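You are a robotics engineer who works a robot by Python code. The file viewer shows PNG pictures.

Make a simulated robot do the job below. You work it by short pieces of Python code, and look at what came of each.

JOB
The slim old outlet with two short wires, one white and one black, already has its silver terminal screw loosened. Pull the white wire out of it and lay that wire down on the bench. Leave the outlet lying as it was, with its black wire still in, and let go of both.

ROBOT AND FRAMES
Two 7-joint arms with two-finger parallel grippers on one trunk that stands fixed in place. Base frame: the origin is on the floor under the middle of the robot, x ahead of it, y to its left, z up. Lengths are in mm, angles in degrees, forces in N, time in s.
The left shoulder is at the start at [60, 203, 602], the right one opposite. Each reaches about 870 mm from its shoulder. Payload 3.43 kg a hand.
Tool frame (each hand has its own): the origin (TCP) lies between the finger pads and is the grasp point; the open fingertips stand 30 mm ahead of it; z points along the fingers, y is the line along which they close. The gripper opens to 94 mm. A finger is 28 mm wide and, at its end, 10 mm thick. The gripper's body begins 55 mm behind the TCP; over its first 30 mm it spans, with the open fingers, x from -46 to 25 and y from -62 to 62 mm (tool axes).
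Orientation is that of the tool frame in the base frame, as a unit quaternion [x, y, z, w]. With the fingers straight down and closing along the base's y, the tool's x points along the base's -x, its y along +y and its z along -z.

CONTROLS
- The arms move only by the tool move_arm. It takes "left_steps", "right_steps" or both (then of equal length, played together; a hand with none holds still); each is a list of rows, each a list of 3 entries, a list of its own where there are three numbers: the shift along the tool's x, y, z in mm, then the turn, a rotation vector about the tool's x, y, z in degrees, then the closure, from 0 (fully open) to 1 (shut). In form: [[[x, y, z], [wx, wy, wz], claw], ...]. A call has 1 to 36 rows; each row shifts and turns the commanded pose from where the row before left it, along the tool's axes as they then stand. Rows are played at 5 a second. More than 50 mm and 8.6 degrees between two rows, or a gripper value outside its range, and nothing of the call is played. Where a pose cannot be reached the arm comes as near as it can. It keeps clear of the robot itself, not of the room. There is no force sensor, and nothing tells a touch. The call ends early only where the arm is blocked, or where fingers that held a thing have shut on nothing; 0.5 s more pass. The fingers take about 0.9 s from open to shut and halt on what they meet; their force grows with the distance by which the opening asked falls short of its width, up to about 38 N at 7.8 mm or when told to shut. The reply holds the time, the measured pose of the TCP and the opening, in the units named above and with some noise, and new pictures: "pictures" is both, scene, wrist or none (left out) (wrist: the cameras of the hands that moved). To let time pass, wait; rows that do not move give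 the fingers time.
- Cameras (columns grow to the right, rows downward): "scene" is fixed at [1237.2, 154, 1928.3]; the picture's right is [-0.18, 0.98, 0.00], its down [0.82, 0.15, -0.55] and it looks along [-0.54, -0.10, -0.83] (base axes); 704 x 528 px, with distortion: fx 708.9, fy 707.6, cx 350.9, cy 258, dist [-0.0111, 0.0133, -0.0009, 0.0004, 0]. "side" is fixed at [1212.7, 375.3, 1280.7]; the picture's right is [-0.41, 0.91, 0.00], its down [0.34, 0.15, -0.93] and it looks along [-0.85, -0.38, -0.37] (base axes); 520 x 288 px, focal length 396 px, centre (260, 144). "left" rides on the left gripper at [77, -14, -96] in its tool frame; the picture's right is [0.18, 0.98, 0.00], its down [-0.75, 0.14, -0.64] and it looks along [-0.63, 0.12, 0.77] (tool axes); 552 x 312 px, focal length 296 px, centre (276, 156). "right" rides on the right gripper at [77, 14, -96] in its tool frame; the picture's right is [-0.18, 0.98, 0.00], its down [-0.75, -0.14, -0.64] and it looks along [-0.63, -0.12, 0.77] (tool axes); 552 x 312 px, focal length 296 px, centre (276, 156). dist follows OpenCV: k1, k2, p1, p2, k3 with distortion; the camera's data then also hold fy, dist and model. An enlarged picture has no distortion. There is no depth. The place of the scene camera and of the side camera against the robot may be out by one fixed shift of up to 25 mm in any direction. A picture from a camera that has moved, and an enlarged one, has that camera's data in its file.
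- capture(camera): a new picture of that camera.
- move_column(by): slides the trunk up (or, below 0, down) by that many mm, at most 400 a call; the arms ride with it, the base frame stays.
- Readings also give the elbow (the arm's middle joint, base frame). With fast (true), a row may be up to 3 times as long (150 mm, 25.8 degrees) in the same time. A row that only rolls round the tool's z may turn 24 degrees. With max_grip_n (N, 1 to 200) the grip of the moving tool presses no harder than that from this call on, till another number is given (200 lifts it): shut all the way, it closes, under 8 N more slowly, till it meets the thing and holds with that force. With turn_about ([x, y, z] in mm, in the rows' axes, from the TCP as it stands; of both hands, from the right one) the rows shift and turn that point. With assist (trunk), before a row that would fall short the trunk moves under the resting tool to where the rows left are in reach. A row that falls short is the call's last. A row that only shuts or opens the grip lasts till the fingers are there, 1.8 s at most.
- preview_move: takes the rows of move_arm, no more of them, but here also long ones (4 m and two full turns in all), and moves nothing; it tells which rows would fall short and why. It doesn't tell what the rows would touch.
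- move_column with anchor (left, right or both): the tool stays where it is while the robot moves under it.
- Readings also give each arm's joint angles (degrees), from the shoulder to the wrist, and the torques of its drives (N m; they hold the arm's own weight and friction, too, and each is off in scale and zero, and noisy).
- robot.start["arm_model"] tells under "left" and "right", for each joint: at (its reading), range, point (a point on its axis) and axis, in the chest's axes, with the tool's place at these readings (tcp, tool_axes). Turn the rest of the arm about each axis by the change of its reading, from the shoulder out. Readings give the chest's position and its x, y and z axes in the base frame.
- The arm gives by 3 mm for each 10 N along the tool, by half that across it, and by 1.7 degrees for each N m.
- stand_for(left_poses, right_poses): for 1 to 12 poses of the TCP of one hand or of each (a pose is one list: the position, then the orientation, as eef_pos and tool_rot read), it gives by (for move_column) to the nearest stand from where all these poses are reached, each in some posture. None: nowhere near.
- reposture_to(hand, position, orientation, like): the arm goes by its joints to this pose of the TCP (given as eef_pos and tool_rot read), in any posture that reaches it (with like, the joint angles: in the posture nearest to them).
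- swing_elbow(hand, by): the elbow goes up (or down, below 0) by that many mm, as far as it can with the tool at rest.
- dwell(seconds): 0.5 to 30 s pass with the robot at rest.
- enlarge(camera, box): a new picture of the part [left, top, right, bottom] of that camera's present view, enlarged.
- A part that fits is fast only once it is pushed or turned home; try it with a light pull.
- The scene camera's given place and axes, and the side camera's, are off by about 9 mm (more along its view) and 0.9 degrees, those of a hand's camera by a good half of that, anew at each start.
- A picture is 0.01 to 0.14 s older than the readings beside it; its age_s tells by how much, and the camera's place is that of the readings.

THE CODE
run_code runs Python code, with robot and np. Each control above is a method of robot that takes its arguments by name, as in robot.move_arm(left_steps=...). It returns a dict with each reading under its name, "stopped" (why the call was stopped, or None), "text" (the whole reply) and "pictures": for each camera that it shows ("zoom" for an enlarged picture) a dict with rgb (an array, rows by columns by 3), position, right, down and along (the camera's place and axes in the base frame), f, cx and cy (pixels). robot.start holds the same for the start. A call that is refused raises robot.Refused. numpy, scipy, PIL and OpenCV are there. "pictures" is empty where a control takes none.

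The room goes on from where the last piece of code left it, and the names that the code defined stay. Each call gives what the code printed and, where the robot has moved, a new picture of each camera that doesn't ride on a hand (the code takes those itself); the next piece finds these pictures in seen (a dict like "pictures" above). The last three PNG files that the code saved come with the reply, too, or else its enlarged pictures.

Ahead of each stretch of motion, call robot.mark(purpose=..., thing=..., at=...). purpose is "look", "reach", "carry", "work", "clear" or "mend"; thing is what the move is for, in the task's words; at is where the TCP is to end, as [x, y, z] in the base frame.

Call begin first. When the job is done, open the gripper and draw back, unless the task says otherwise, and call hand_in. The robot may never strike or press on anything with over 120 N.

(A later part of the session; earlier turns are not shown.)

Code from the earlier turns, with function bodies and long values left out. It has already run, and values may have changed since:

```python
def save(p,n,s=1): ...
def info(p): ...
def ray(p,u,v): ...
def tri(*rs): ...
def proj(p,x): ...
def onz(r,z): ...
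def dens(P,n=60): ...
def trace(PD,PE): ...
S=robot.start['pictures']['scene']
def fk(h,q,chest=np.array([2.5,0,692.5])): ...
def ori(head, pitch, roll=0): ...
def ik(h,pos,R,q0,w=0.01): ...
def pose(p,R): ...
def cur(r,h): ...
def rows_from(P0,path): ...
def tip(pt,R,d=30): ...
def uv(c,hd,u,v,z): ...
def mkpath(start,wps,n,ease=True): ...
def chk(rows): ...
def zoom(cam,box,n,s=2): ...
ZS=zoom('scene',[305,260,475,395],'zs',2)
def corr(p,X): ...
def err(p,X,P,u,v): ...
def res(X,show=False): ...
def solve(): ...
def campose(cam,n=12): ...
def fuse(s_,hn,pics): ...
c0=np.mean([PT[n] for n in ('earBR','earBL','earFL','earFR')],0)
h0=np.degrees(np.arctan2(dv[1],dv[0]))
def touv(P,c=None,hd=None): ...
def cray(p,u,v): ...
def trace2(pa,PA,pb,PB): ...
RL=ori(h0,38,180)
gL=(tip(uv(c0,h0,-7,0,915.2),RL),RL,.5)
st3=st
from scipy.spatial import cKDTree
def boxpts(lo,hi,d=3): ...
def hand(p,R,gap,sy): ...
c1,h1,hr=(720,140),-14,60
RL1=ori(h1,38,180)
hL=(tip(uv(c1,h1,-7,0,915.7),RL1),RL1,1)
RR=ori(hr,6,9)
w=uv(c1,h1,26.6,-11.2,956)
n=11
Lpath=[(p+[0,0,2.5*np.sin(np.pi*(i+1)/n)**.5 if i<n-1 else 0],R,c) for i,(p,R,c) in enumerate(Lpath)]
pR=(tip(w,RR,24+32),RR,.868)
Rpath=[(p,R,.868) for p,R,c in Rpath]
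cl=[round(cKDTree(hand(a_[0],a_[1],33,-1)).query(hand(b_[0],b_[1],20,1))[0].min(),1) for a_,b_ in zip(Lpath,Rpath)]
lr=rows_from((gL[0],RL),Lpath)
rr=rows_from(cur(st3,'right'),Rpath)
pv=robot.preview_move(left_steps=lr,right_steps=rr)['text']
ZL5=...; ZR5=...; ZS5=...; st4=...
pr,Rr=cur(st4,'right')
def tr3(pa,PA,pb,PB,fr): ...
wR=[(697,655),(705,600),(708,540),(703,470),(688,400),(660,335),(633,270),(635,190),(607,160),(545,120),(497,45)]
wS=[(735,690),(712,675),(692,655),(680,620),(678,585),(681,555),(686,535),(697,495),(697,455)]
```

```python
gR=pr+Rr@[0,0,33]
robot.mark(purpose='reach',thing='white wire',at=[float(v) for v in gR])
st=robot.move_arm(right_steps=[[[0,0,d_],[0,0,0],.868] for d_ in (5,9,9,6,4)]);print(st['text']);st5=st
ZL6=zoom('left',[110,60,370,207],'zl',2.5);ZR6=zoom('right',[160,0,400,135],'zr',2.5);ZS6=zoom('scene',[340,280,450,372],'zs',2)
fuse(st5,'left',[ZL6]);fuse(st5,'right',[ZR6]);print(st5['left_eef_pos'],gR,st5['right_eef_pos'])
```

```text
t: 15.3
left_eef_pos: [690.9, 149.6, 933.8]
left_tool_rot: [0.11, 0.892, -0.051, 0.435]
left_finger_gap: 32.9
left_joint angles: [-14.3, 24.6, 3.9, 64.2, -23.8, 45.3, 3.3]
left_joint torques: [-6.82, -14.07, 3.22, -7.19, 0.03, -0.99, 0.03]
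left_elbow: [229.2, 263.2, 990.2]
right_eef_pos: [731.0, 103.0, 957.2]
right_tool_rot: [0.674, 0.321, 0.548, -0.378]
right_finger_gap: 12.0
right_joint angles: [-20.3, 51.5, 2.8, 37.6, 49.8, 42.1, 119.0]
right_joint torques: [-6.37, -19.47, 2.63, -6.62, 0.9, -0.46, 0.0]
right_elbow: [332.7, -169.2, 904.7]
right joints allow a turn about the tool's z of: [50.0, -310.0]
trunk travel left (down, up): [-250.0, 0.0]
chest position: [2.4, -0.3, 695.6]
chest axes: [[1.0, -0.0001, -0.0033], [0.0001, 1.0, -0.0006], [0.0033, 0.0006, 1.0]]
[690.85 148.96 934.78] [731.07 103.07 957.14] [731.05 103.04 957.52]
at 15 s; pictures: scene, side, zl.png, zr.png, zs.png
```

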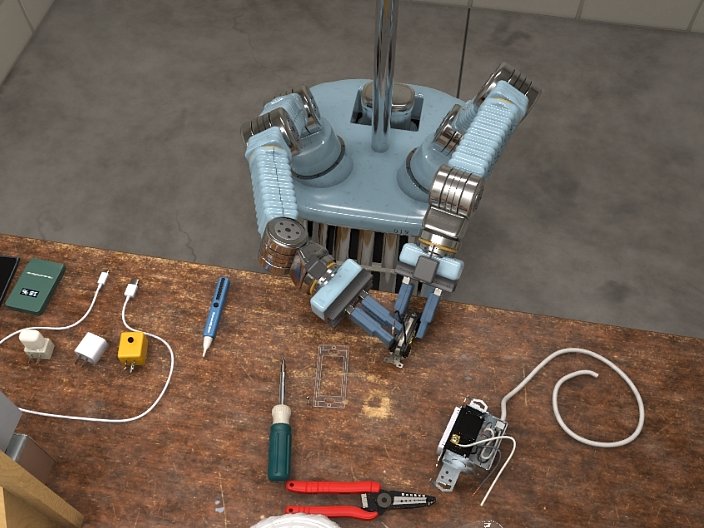

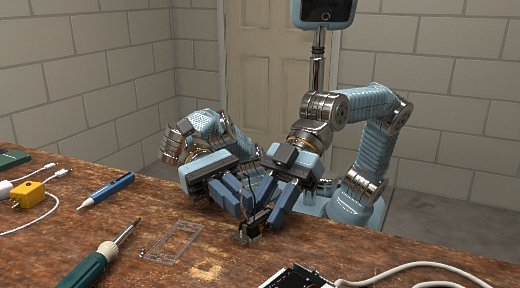

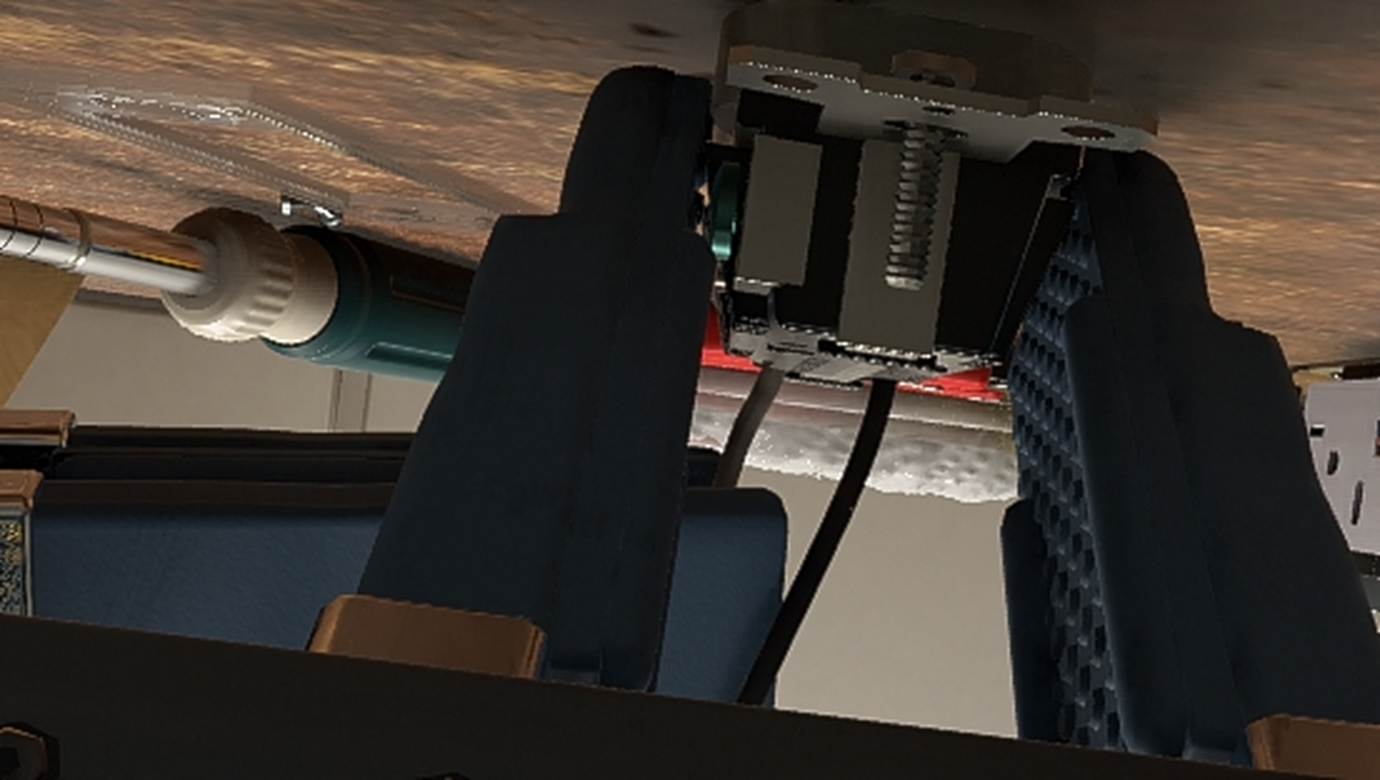

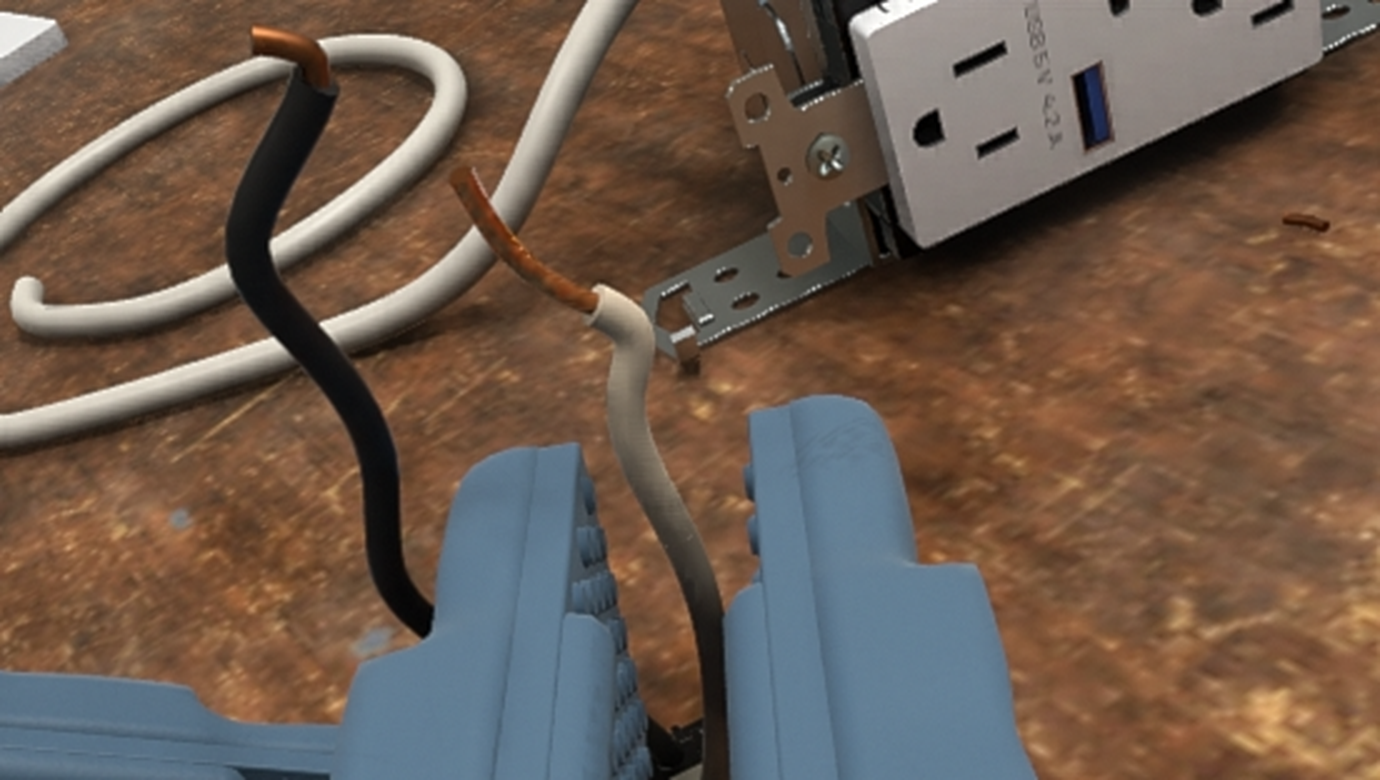

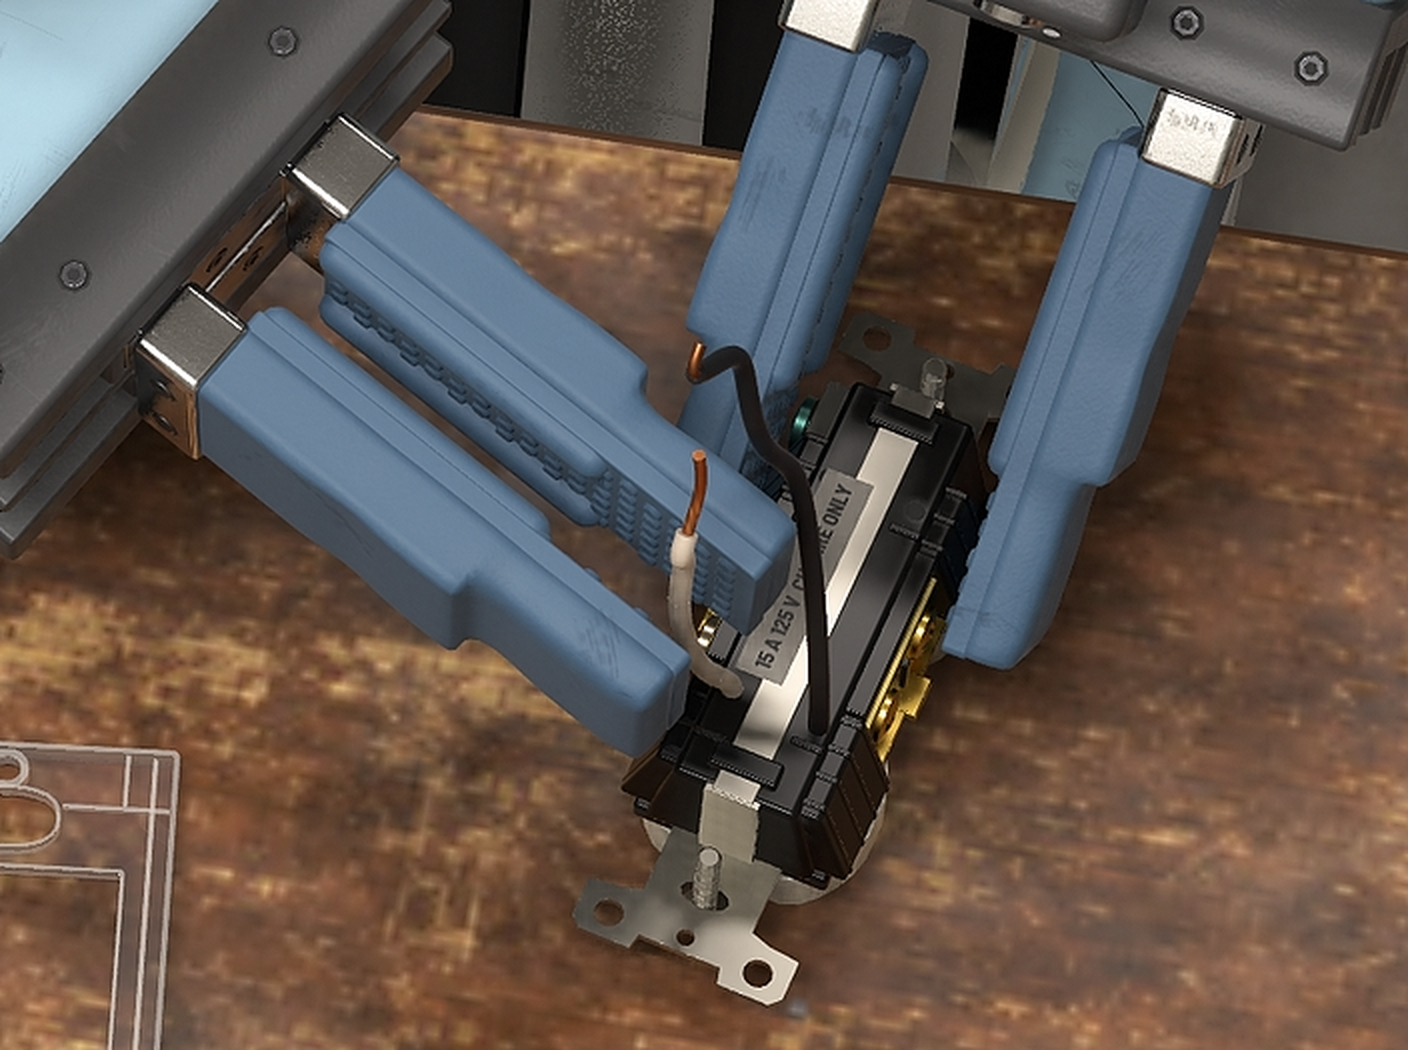

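```python
robot.mark(purpose='reach',thing='white wire',at=[float(v) for v in gR])
st=robot.move_arm(right_steps=[[[0,0,0],[0,0,0],1]]);print(st['text']);st6=st
ZL7=zoom('left',[110,60,370,207],'zl',2.5);ZR7=zoom('right',[160,0,400,135],'zr',2.5);ZS7=zoom('scene',[340,280,450,372],'zs',2)
fuse(st6,'left',[ZL7]);fuse(st6,'right',[ZR7])
pr,Rr=cur(st6,'right')
print(robot.preview_move(right_steps=rows_from((pr,Rr),[(pr+[0,0,z_],Rr,1) for z_ in range(3,40,3)]))['text'])
```

```text
t: 15.9
left_eef_pos: [691.0, 149.7, 933.7]
left_tool_rot: [0.11, 0.892, -0.051, 0.435]
left_finger_gap: 32.9
left_joint angles: [-14.3, 24.6, 3.9, 64.4, -23.9, 45.1, 3.5]
left_joint torques: [-7.51, -14.23, 3.41, -7.33, 0.05, -0.95, 0.0]
left_elbow: [229.2, 263.2, 990.2]
right_eef_pos: [731.1, 103.5, 957.7]
right_tool_rot: [0.673, 0.319, 0.552, -0.375]
right_finger_gap: 2.8
right_joint angles: [-20.3, 51.0, 3.1, 38.7, 50.1, 40.9, 118.1]
right_joint torques: [-7.03, -18.94, 2.03, -6.55, 0.68, -0.28, 0.0]
right_elbow: [330.6, -170.8, 906.0]
right joints allow a turn about the tool's z of: [50.0, -310.0]
trunk travel left (down, up): [-250.0, 0.0]
chest position: [2.3, -0.3, 695.6]
chest axes: [[1.0, 0.0, -0.0032], [0.0, 1.0, -0.0005], [0.0032, 0.0005, 1.0]]
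every row is in reach
at 16 s; pictures: scene, side, zl.png, zr.png, zs.png
```

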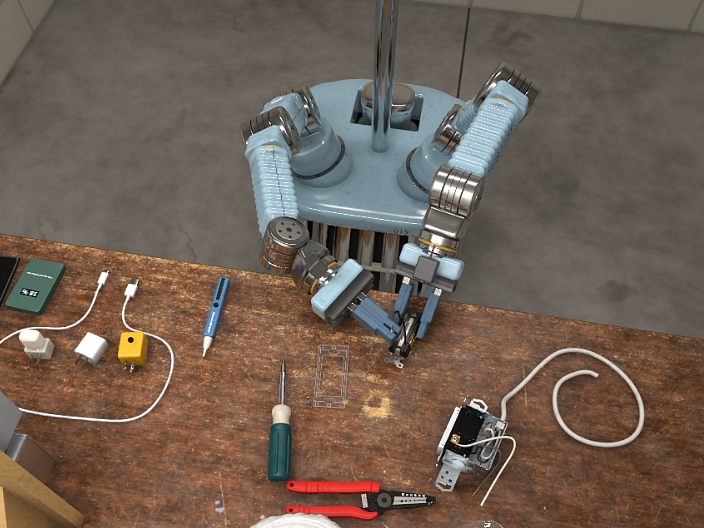

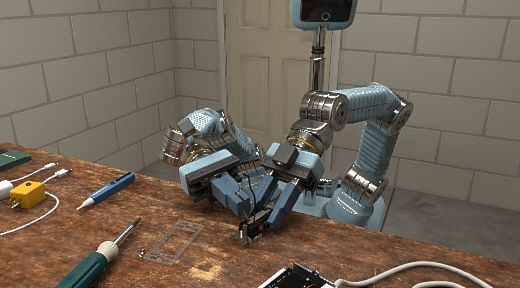

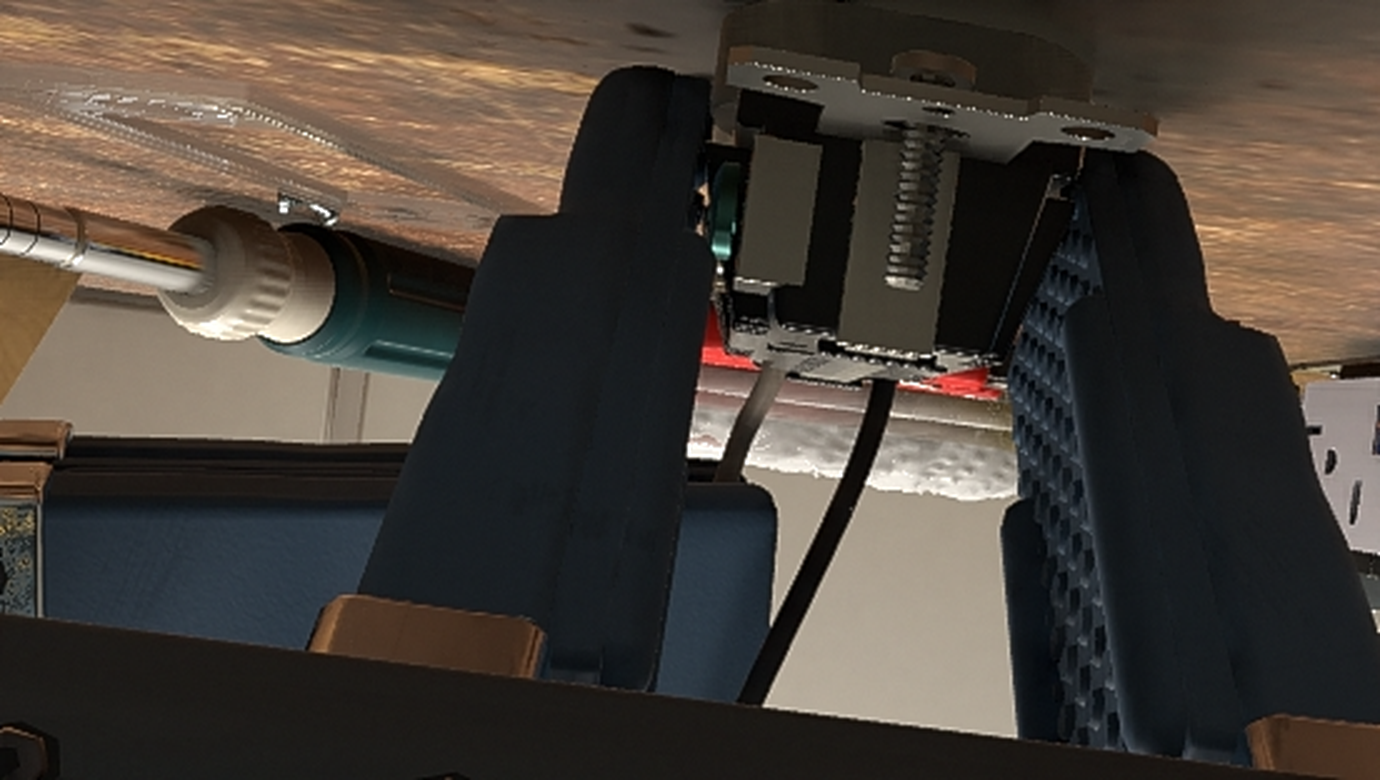

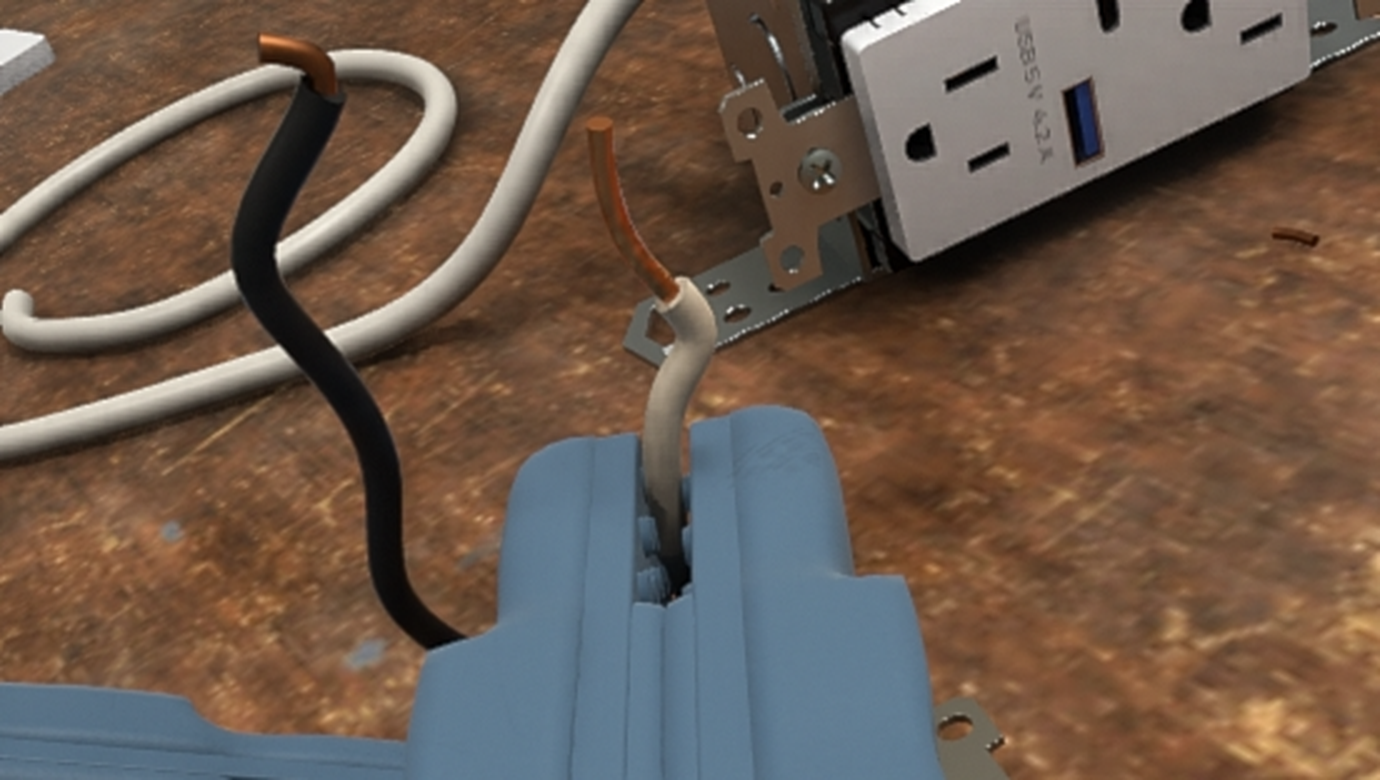

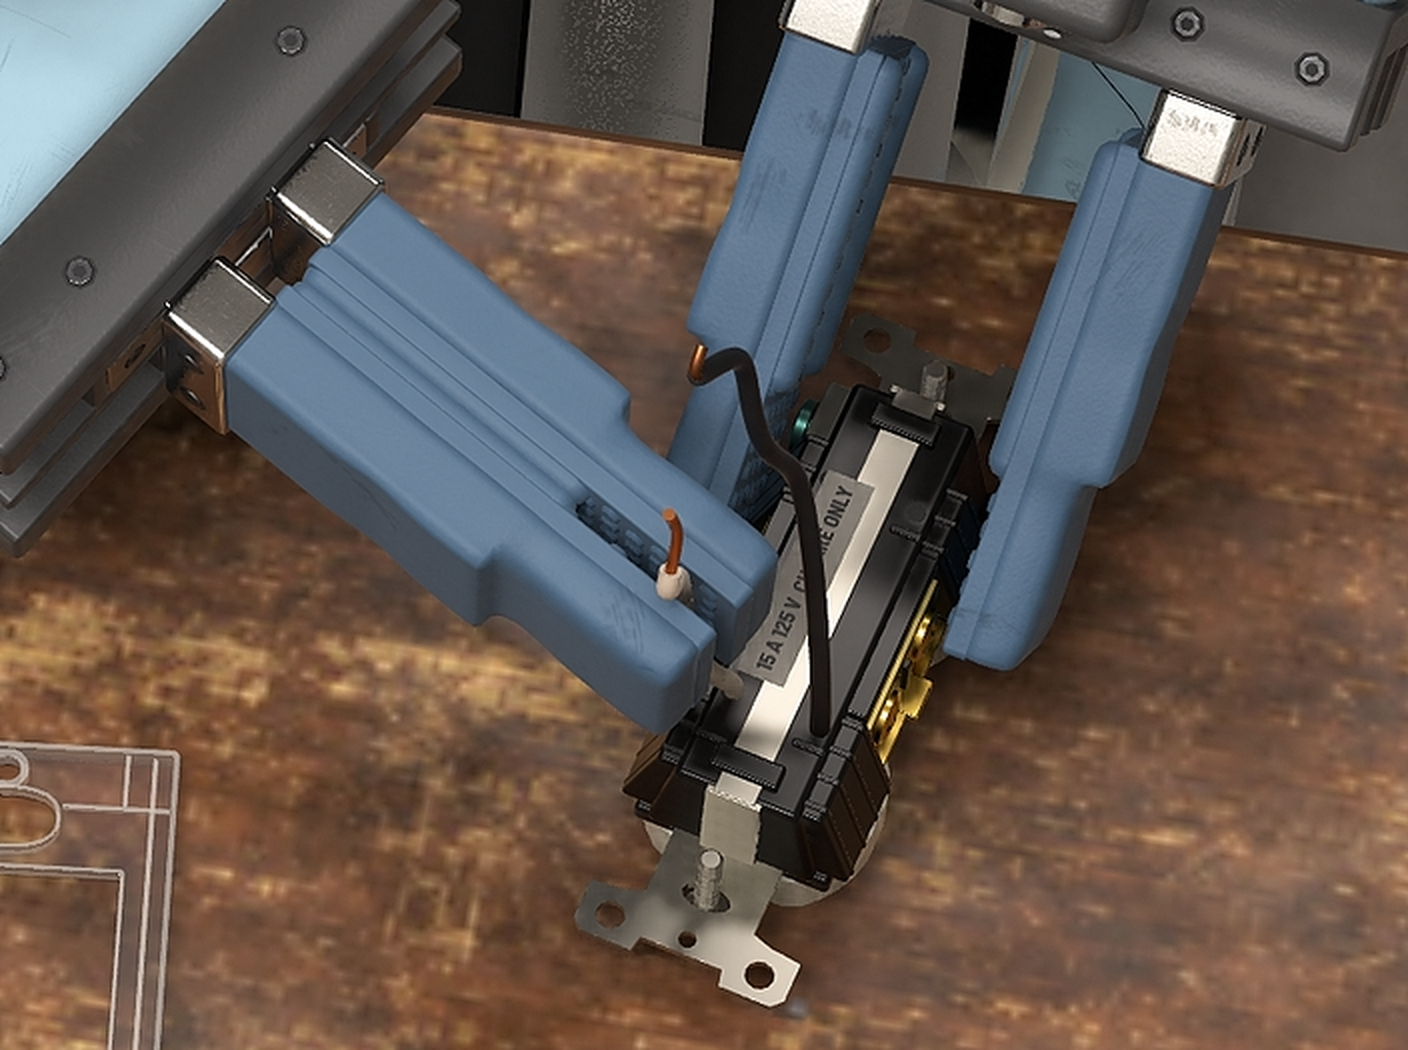

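```python
robot.mark(purpose='work',thing='white wire',at=[float(v) for v in pr+[0,0,22]])
st=robot.move_arm(right_steps=rows_from((pr,Rr),[(pr+[0,0,z_],Rr,1) for z_ in (1.5,4,6.5,9,11.5,14)]));print(st['text']);st7=st
ZL8=zoom('left',[110,60,370,207],'zl',2.5);ZD8=zoom('side',[195,175,305,252],'zd',2.5);ZS8=zoom('scene',[340,280,450,372],'zs',2)
```

```text
t: 17.4
left_eef_pos: [690.8, 149.6, 933.9]
left_tool_rot: [0.11, 0.893, -0.052, 0.434]
left_finger_gap: 32.9
left_joint angles: [-14.2, 24.6, 3.9, 64.2, -23.8, 45.3, 3.3]
left_joint torques: [-6.88, -13.68, 3.08, -7.32, -0.03, -0.93, 0.06]
left_elbow: [229.2, 263.2, 990.2]
right_eef_pos: [730.8, 103.8, 970.7]
right_tool_rot: [0.673, 0.319, 0.552, -0.375]
right_finger_gap: 2.8
right_joint angles: [-21.4, 52.6, 1.2, 33.2, 48.4, 43.5, 122.3]
right_joint torques: [-7.03, -19.27, 1.61, -6.58, 0.74, -0.53, 0.05]
right_elbow: [336.1, -163.8, 902.2]
right joints allow a turn about the tool's z of: [50.0, -310.0]
trunk travel left (down, up): [-250.0, 0.0]
chest position: [2.3, -0.3, 695.6]
chest axes: [[1.0, 0.0, -0.0032], [0.0, 1.0, -0.0006], [0.0032, 0.0006, 1.0]]
at 17 s; pictures: scene, side, zl.png, zd.png, zs.png
```

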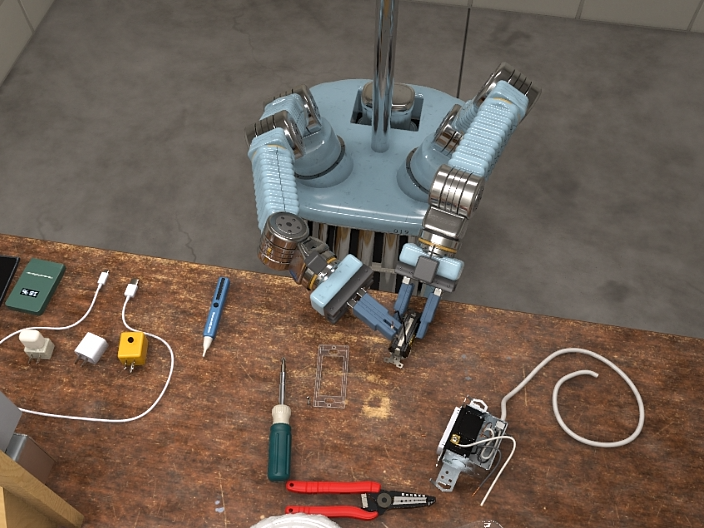

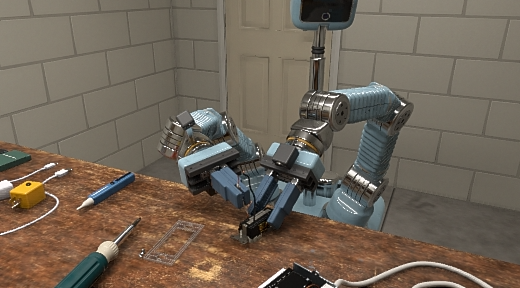

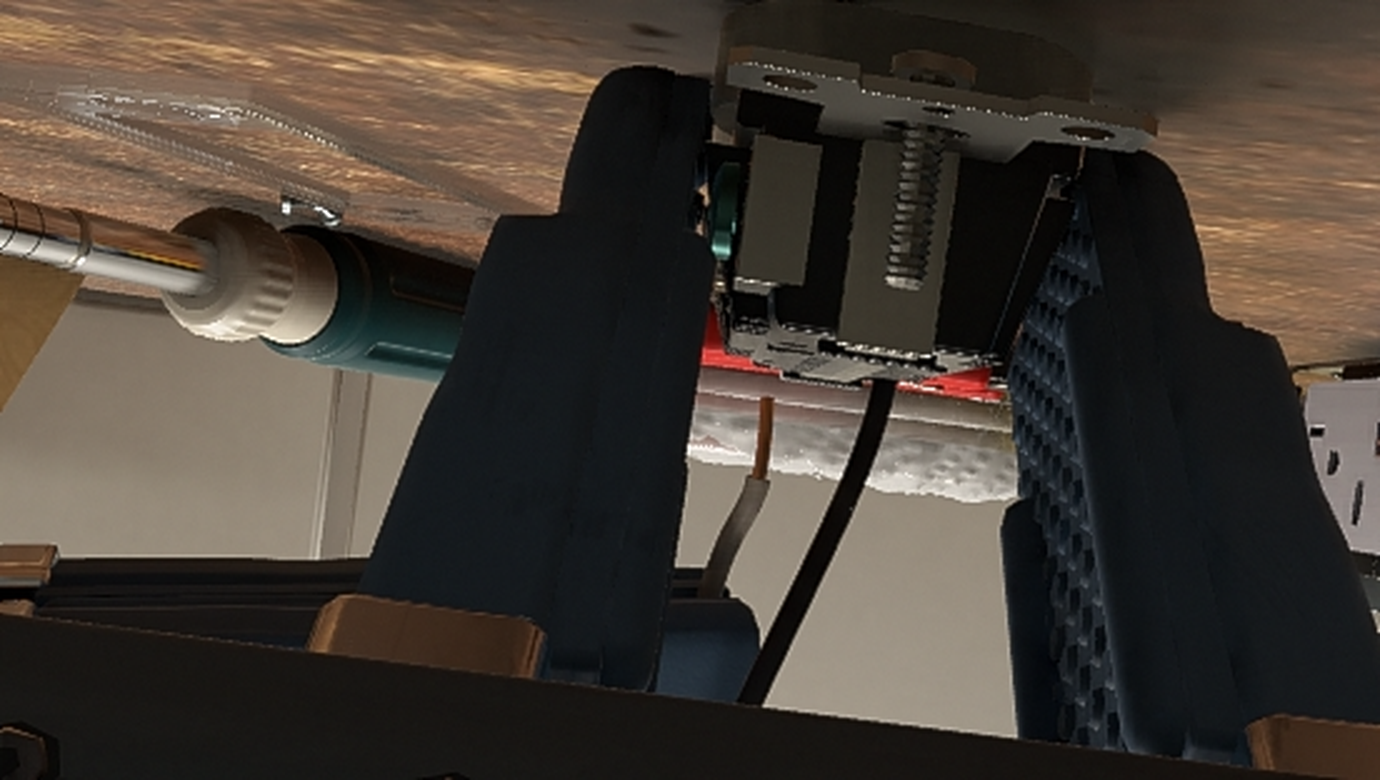

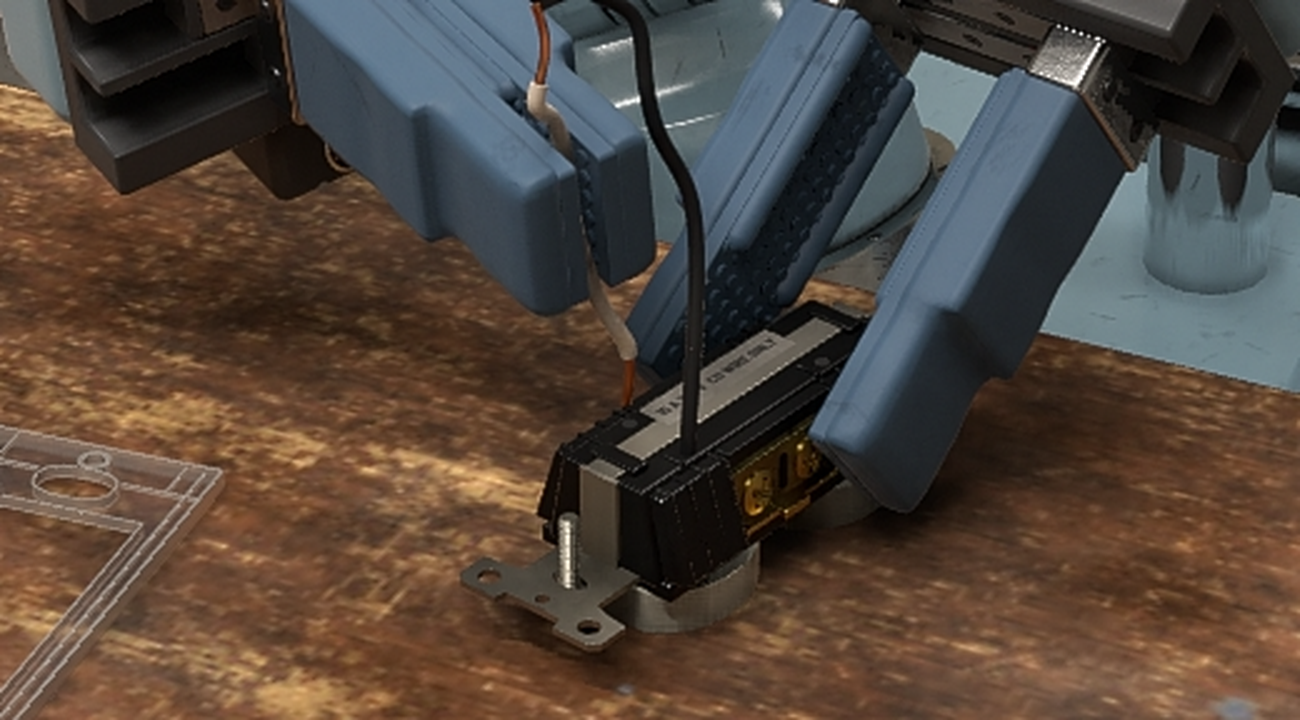

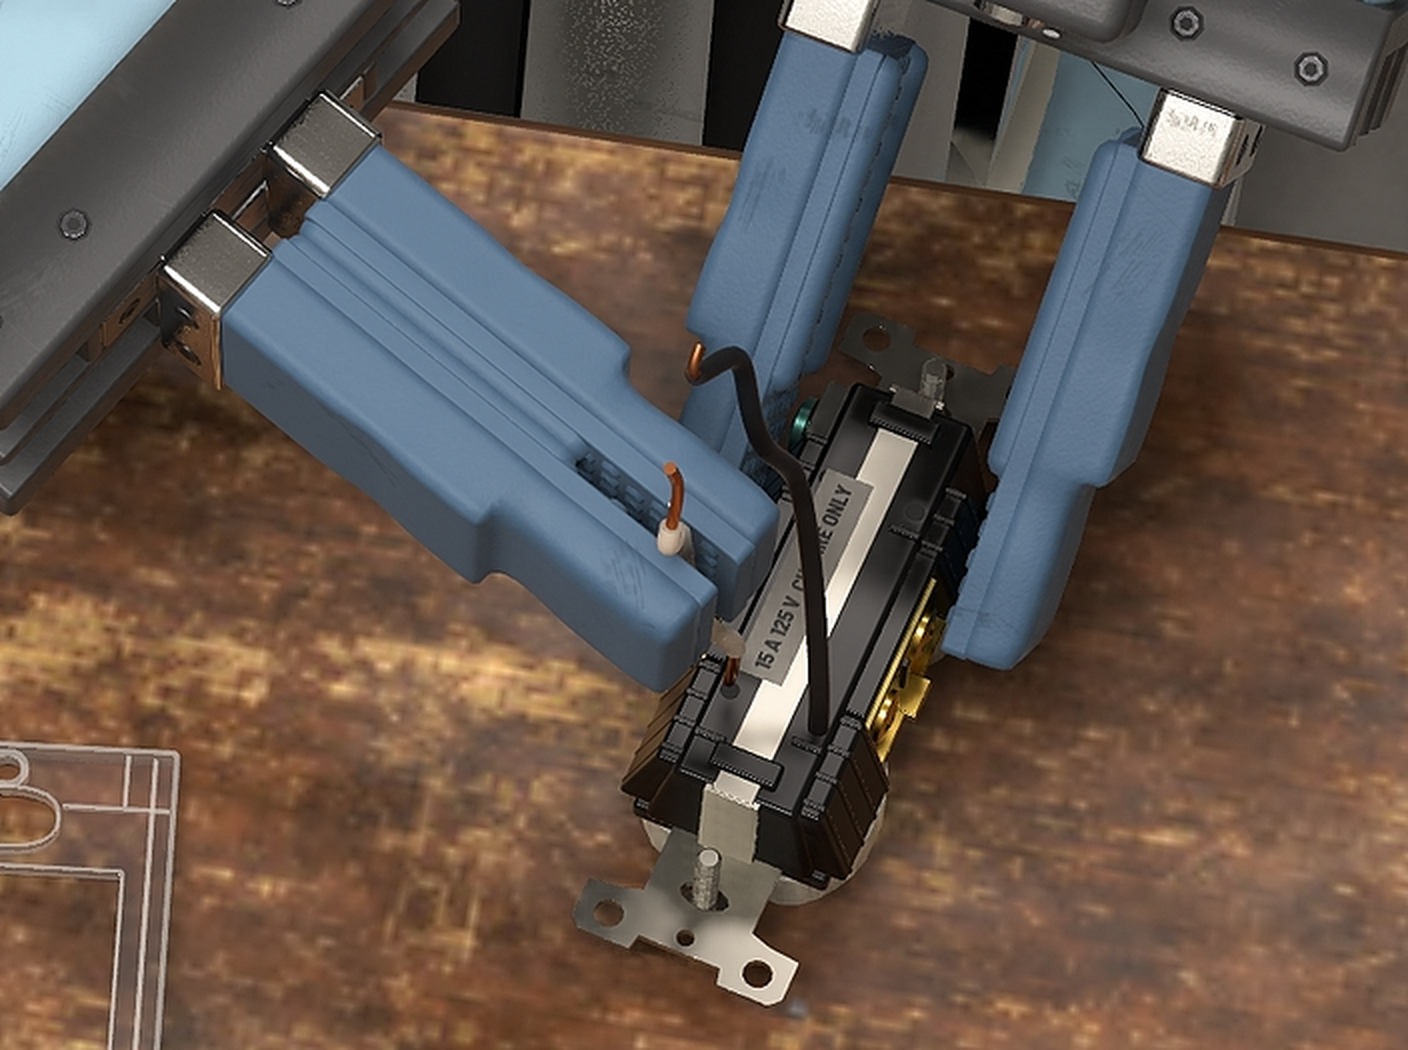

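```python
ZR8=zoom('right',[160,0,400,135],'zr',2.5);fuse(st7,'right',[ZR8])
ZS9=zoom('scene',[170,250,370,400],'zs',2)
for p in [(225,178),(640,243),(1400,353)]: print(onz(cray(ZS,*p),900.6))
S['s']=1;S['cam']='scene'
for p in [(229,279),(208,356),(283,360)]: print(onz(cray(S,*p),908))
pr,Rr=cur(st7,'right')
Rp=ori(8,56,-90);pp=tip((690,-80,0),Rp,24);pp[2]=900.6+32.3+2.5
Ra=ori(35,30,-42);Rb=ori(12,51,-86)
n=26
Rpath=mkpath((pr,Rr,1),[(pr-42*Rr[:,2]+3*Rr[:,1]+[0,0,5],Rr,1),(tip((692,0,972),Ra,24),Ra,1),(tip((688,-73,936),Rb,24),Rb,1),(pp,Rp,1)],n)
Lp=mkpath(hL,[(gL[0]+[0,0,-.3],RL,1)],13);Lp=[(p+[0,0,2.0*np.sin(np.pi*(i+1)/13)**.5 if i<12 else 0],R,c) for i,(p,R,c) in enumerate(Lp)]
Lpath=[hL]*5+Lp+[Lp[-1]]*(n-18)
for a_,b_ in zip(Lpath,Rpath):
    H=hand(b_[0],b_[1],3,1)
    print(round(cKDTree(hand(a_[0],a_[1],33,-1)).query(H)[0].min(),1),(b_[0]+24*b_[1][:,2]).round(),round(H[:,2].min(),1),(b_[0]+b_[1]@[-37,-3,30]).round(),round(np.linalg.norm(b_[0]-205*b_[1][:,2]-[61,-203,696])))
lr=rows_from(hL[:2],Lpath);rr=rows_from((pr,Rr),Rpath);print(chk(rr))
print(robot.preview_move(left_steps=lr,right_steps=rr)['text'])
```

```text
[637.     1.38 900.6 ]
[637.74  92.19 900.6 ]
[636.85 254.75 900.6 ]
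[ 662.3  -162.24  908.  ]
[ 804.98 -156.76  908.  ]
[791.49 -40.04 908.  ]
19.4 [739. 117. 971.] 931.4 [733. 123. 934.] 650
22.6 [732. 103. 975.] 935.3 [725. 109. 938.] 642
29.7 [724.  88. 978.] 938.5 [718.  94. 941.] 635
32.5 [720.  78. 978.] 939.9 [714.  83. 942.] 630
37.5 [715.  69. 978.] 942.1 [710.  73. 941.] 626
43.0 [711.  61. 978.] 944.8 [706.  64. 941.] 622
49.8 [707.  54. 978.] 948.2 [704.  55. 940.] 619
49.9 [704.  47. 977.] 950.5 [701.  45. 940.] 617
48.3 [701.  41. 977.] 952.5 [699.  36. 939.] 615
48.8 [698.  35. 976.] 954.8 [698.  27. 939.] 614
51.2 [696.  28. 975.] 956.6 [697.  17. 939.] 613
54.8 [694.  22. 974.] 955.2 [697.   8. 940.] 613
59.1 [693.  16. 974.] 954.0 [696.  -2. 940.] 614
64.0 [692.   9. 973.] 953.0 [696. -12. 942.] 615
58.3 [692.   1. 972.] 952.3 [697. -23. 943.] 616
49.2 [692.  -7. 971.] 951.5 [698. -34. 945.] 618
42.5 [692. -16. 969.] 950.2 [698. -44. 946.] 620
39.9 [692. -25. 967.] 948.3 [699. -55. 946.] 622
41.1 [691. -34. 964.] 945.7 [699. -66. 945.] 624
43.5 [691. -42. 960.] 942.4 [699. -76. 944.] 627
46.4 [690. -51. 955.] 938.4 [698. -85. 941.] 630
49.6 [690. -59. 949.] 933.6 [698. -94. 938.] 635
52.6 [689. -67. 943.] 928.1 [ 697. -102.  933.] 641
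54.4 [688. -73. 936.] 921.7 [ 695. -109.  927.] 649
55.8 [689. -78. 923.] 909.9 [ 695. -114.  916.] 654
56.4 [690. -80. 916.] 902.7 [ 696. -117.  909.] 656
(np.float64(17.069988684209562), np.float64(5.903978818925247))
every row is in reach
at 17 s; pictures: scene, side, zr.png, zs.png
```

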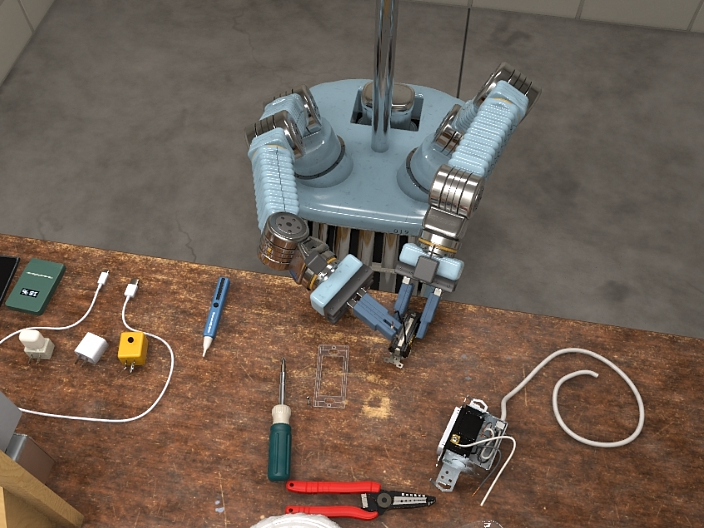

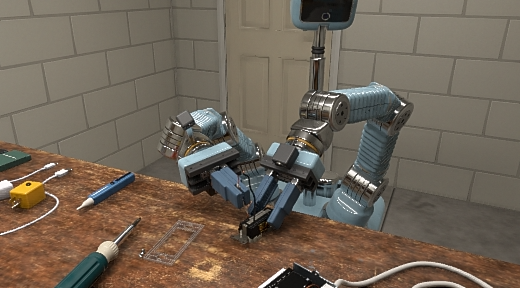

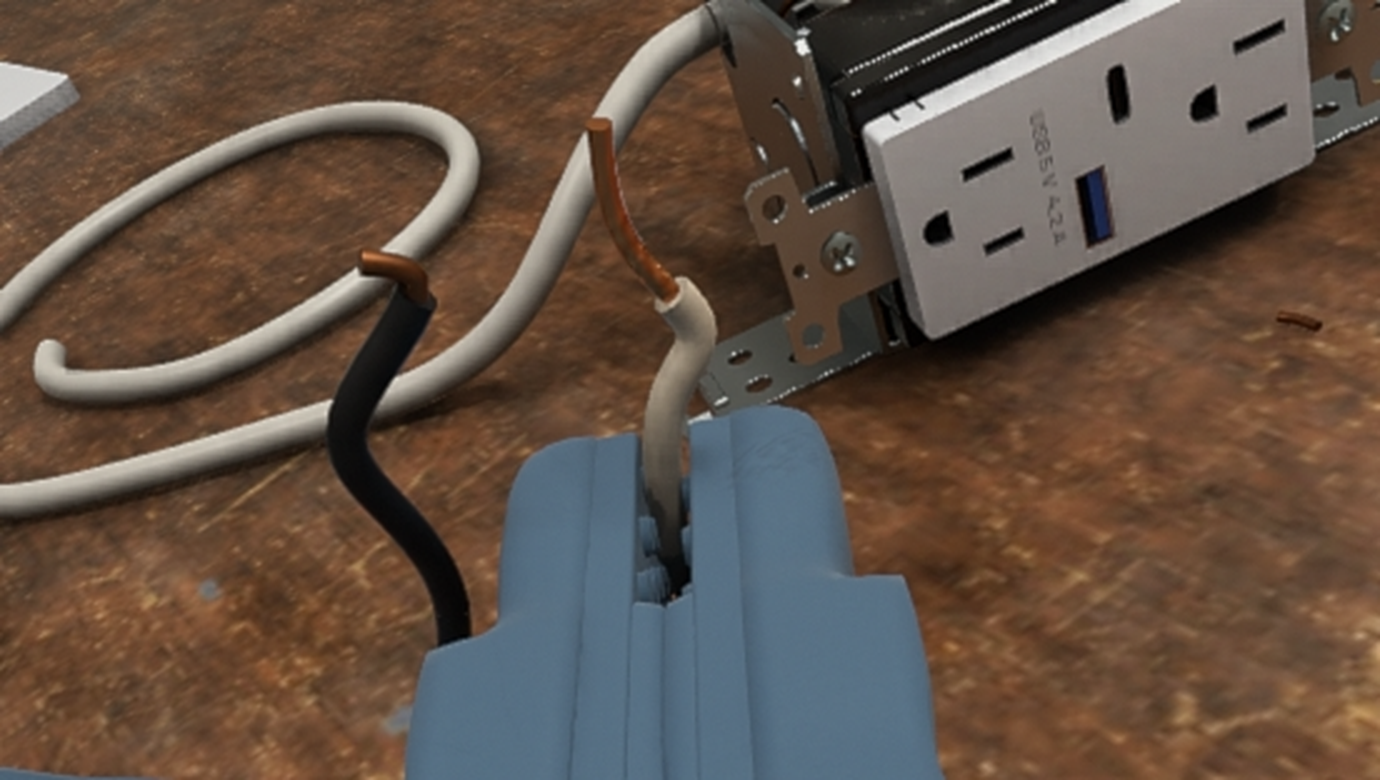

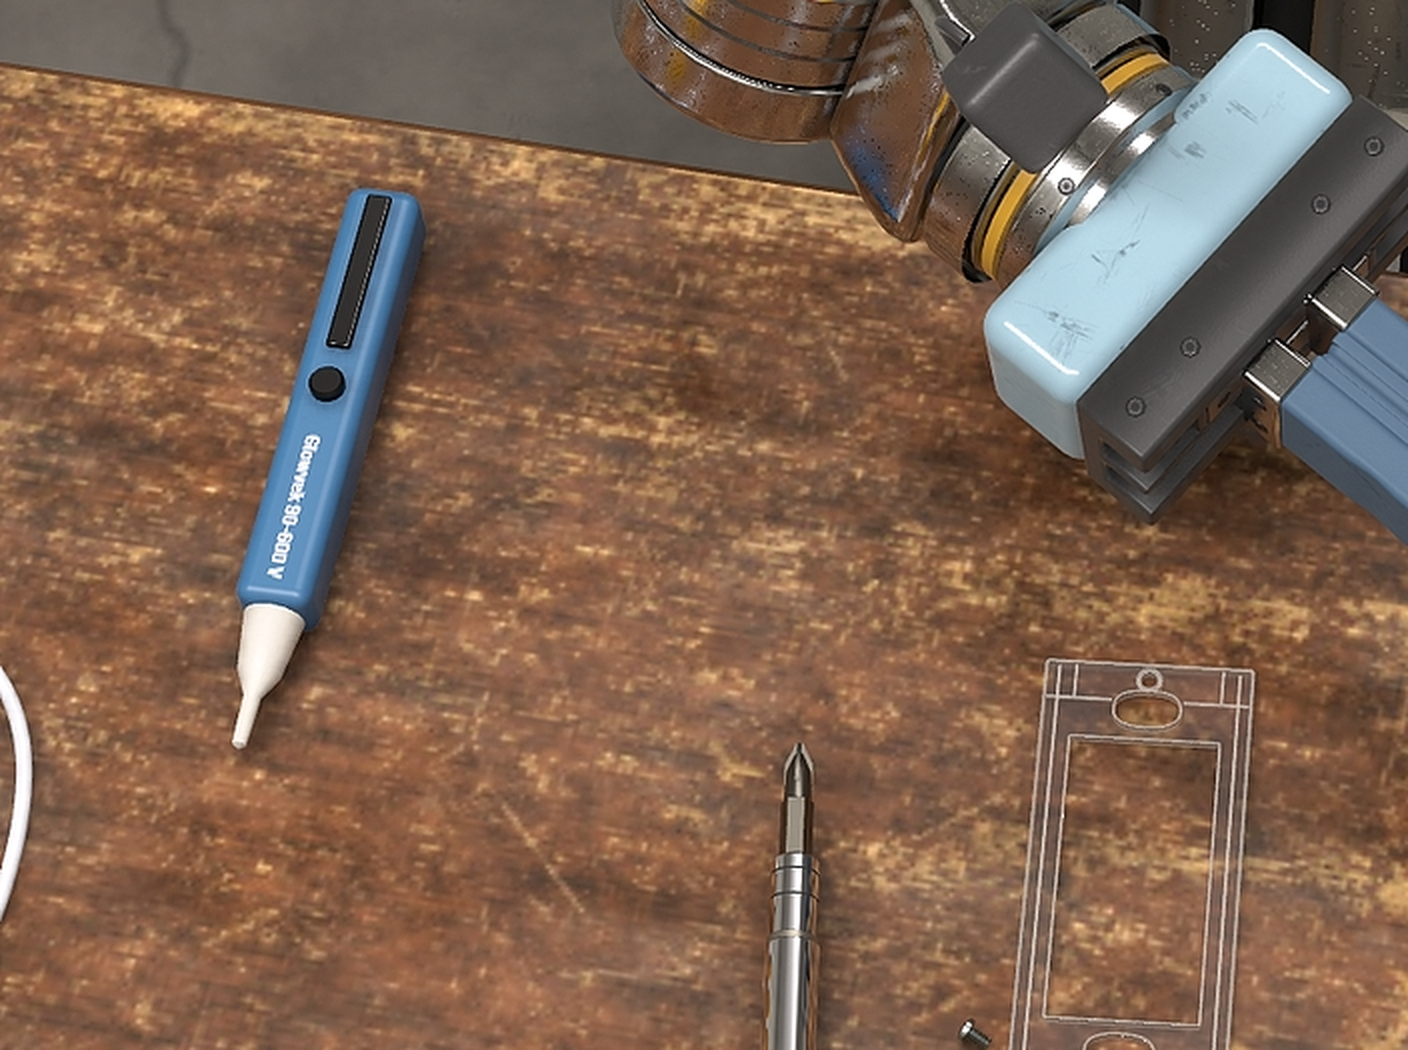

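```python
tail=mkpath(Rpath[23],[Rpath[25]],20,ease=False)
Rpath2=Rpath[:24]+[tail[i] for i in (7,13,17,19)];Lpath2=Lpath+[Lpath[-1]]*2
lr=rows_from(hL[:2],Lpath2);rr=rows_from((pr,Rr),Rpath2)
robot.mark(purpose='carry',thing='white wire',at=[float(v) for v in pp])
st=robot.move_arm(left_steps=lr,right_steps=rr);print(st['text']);st8=st
ZR9=zoom('right',[160,0,400,135],'zr',2.5);ZD9=zoom('side',[105,160,205,230],'zd',2.5);ZS10=zoom('scene',[305,260,475,395],'zs',2)
fuse(st8,'right',[ZR9]);print(pp,st8['right_eef_pos'])
```

```text
t: 23.4
left_eef_pos: [721.4, 151.8, 934.1]
left_tool_rot: [-0.118, 0.891, 0.058, 0.435]
left_finger_gap: 32.9
left_joint angles: [-29.3, 36.4, -13.4, 50.4, -41.3, 56.4, 38.4]
left_joint torques: [-7.5, -14.94, 1.2, -7.38, -0.51, -0.76, 0.05]
left_elbow: [267.5, 190.8, 970.7]
right_eef_pos: [678.1, -84.1, 934.8]
right_tool_rot: [0.627, 0.723, 0.222, 0.189]
right_finger_gap: 2.8
right_joint angles: [-32.0, 45.0, -24.5, 28.4, -5.0, 80.1, 94.0]
right_joint torques: [-6.31, -15.93, -0.17, -6.21, -0.07, -0.72, 0.01]
right_elbow: [293.5, -155.4, 942.5]
left joints allow a turn about the tool's z of: [210.0, -160.0]
right joints allow a turn about the tool's z of: [80.0, -270.0]
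trunk travel left (down, up): [-250.0, 0.0]
chest position: [2.3, -0.6, 695.6]
chest axes: [[1.0, 0.0, -0.0032], [0.0, 1.0, -0.0002], [0.0032, 0.0002, 1.0]]
[676.71 -81.87 935.4 ] [678.54 -82.92 935.66]
at 23 s; pictures: scene, side, zr.png, zd.png, zs.png
```

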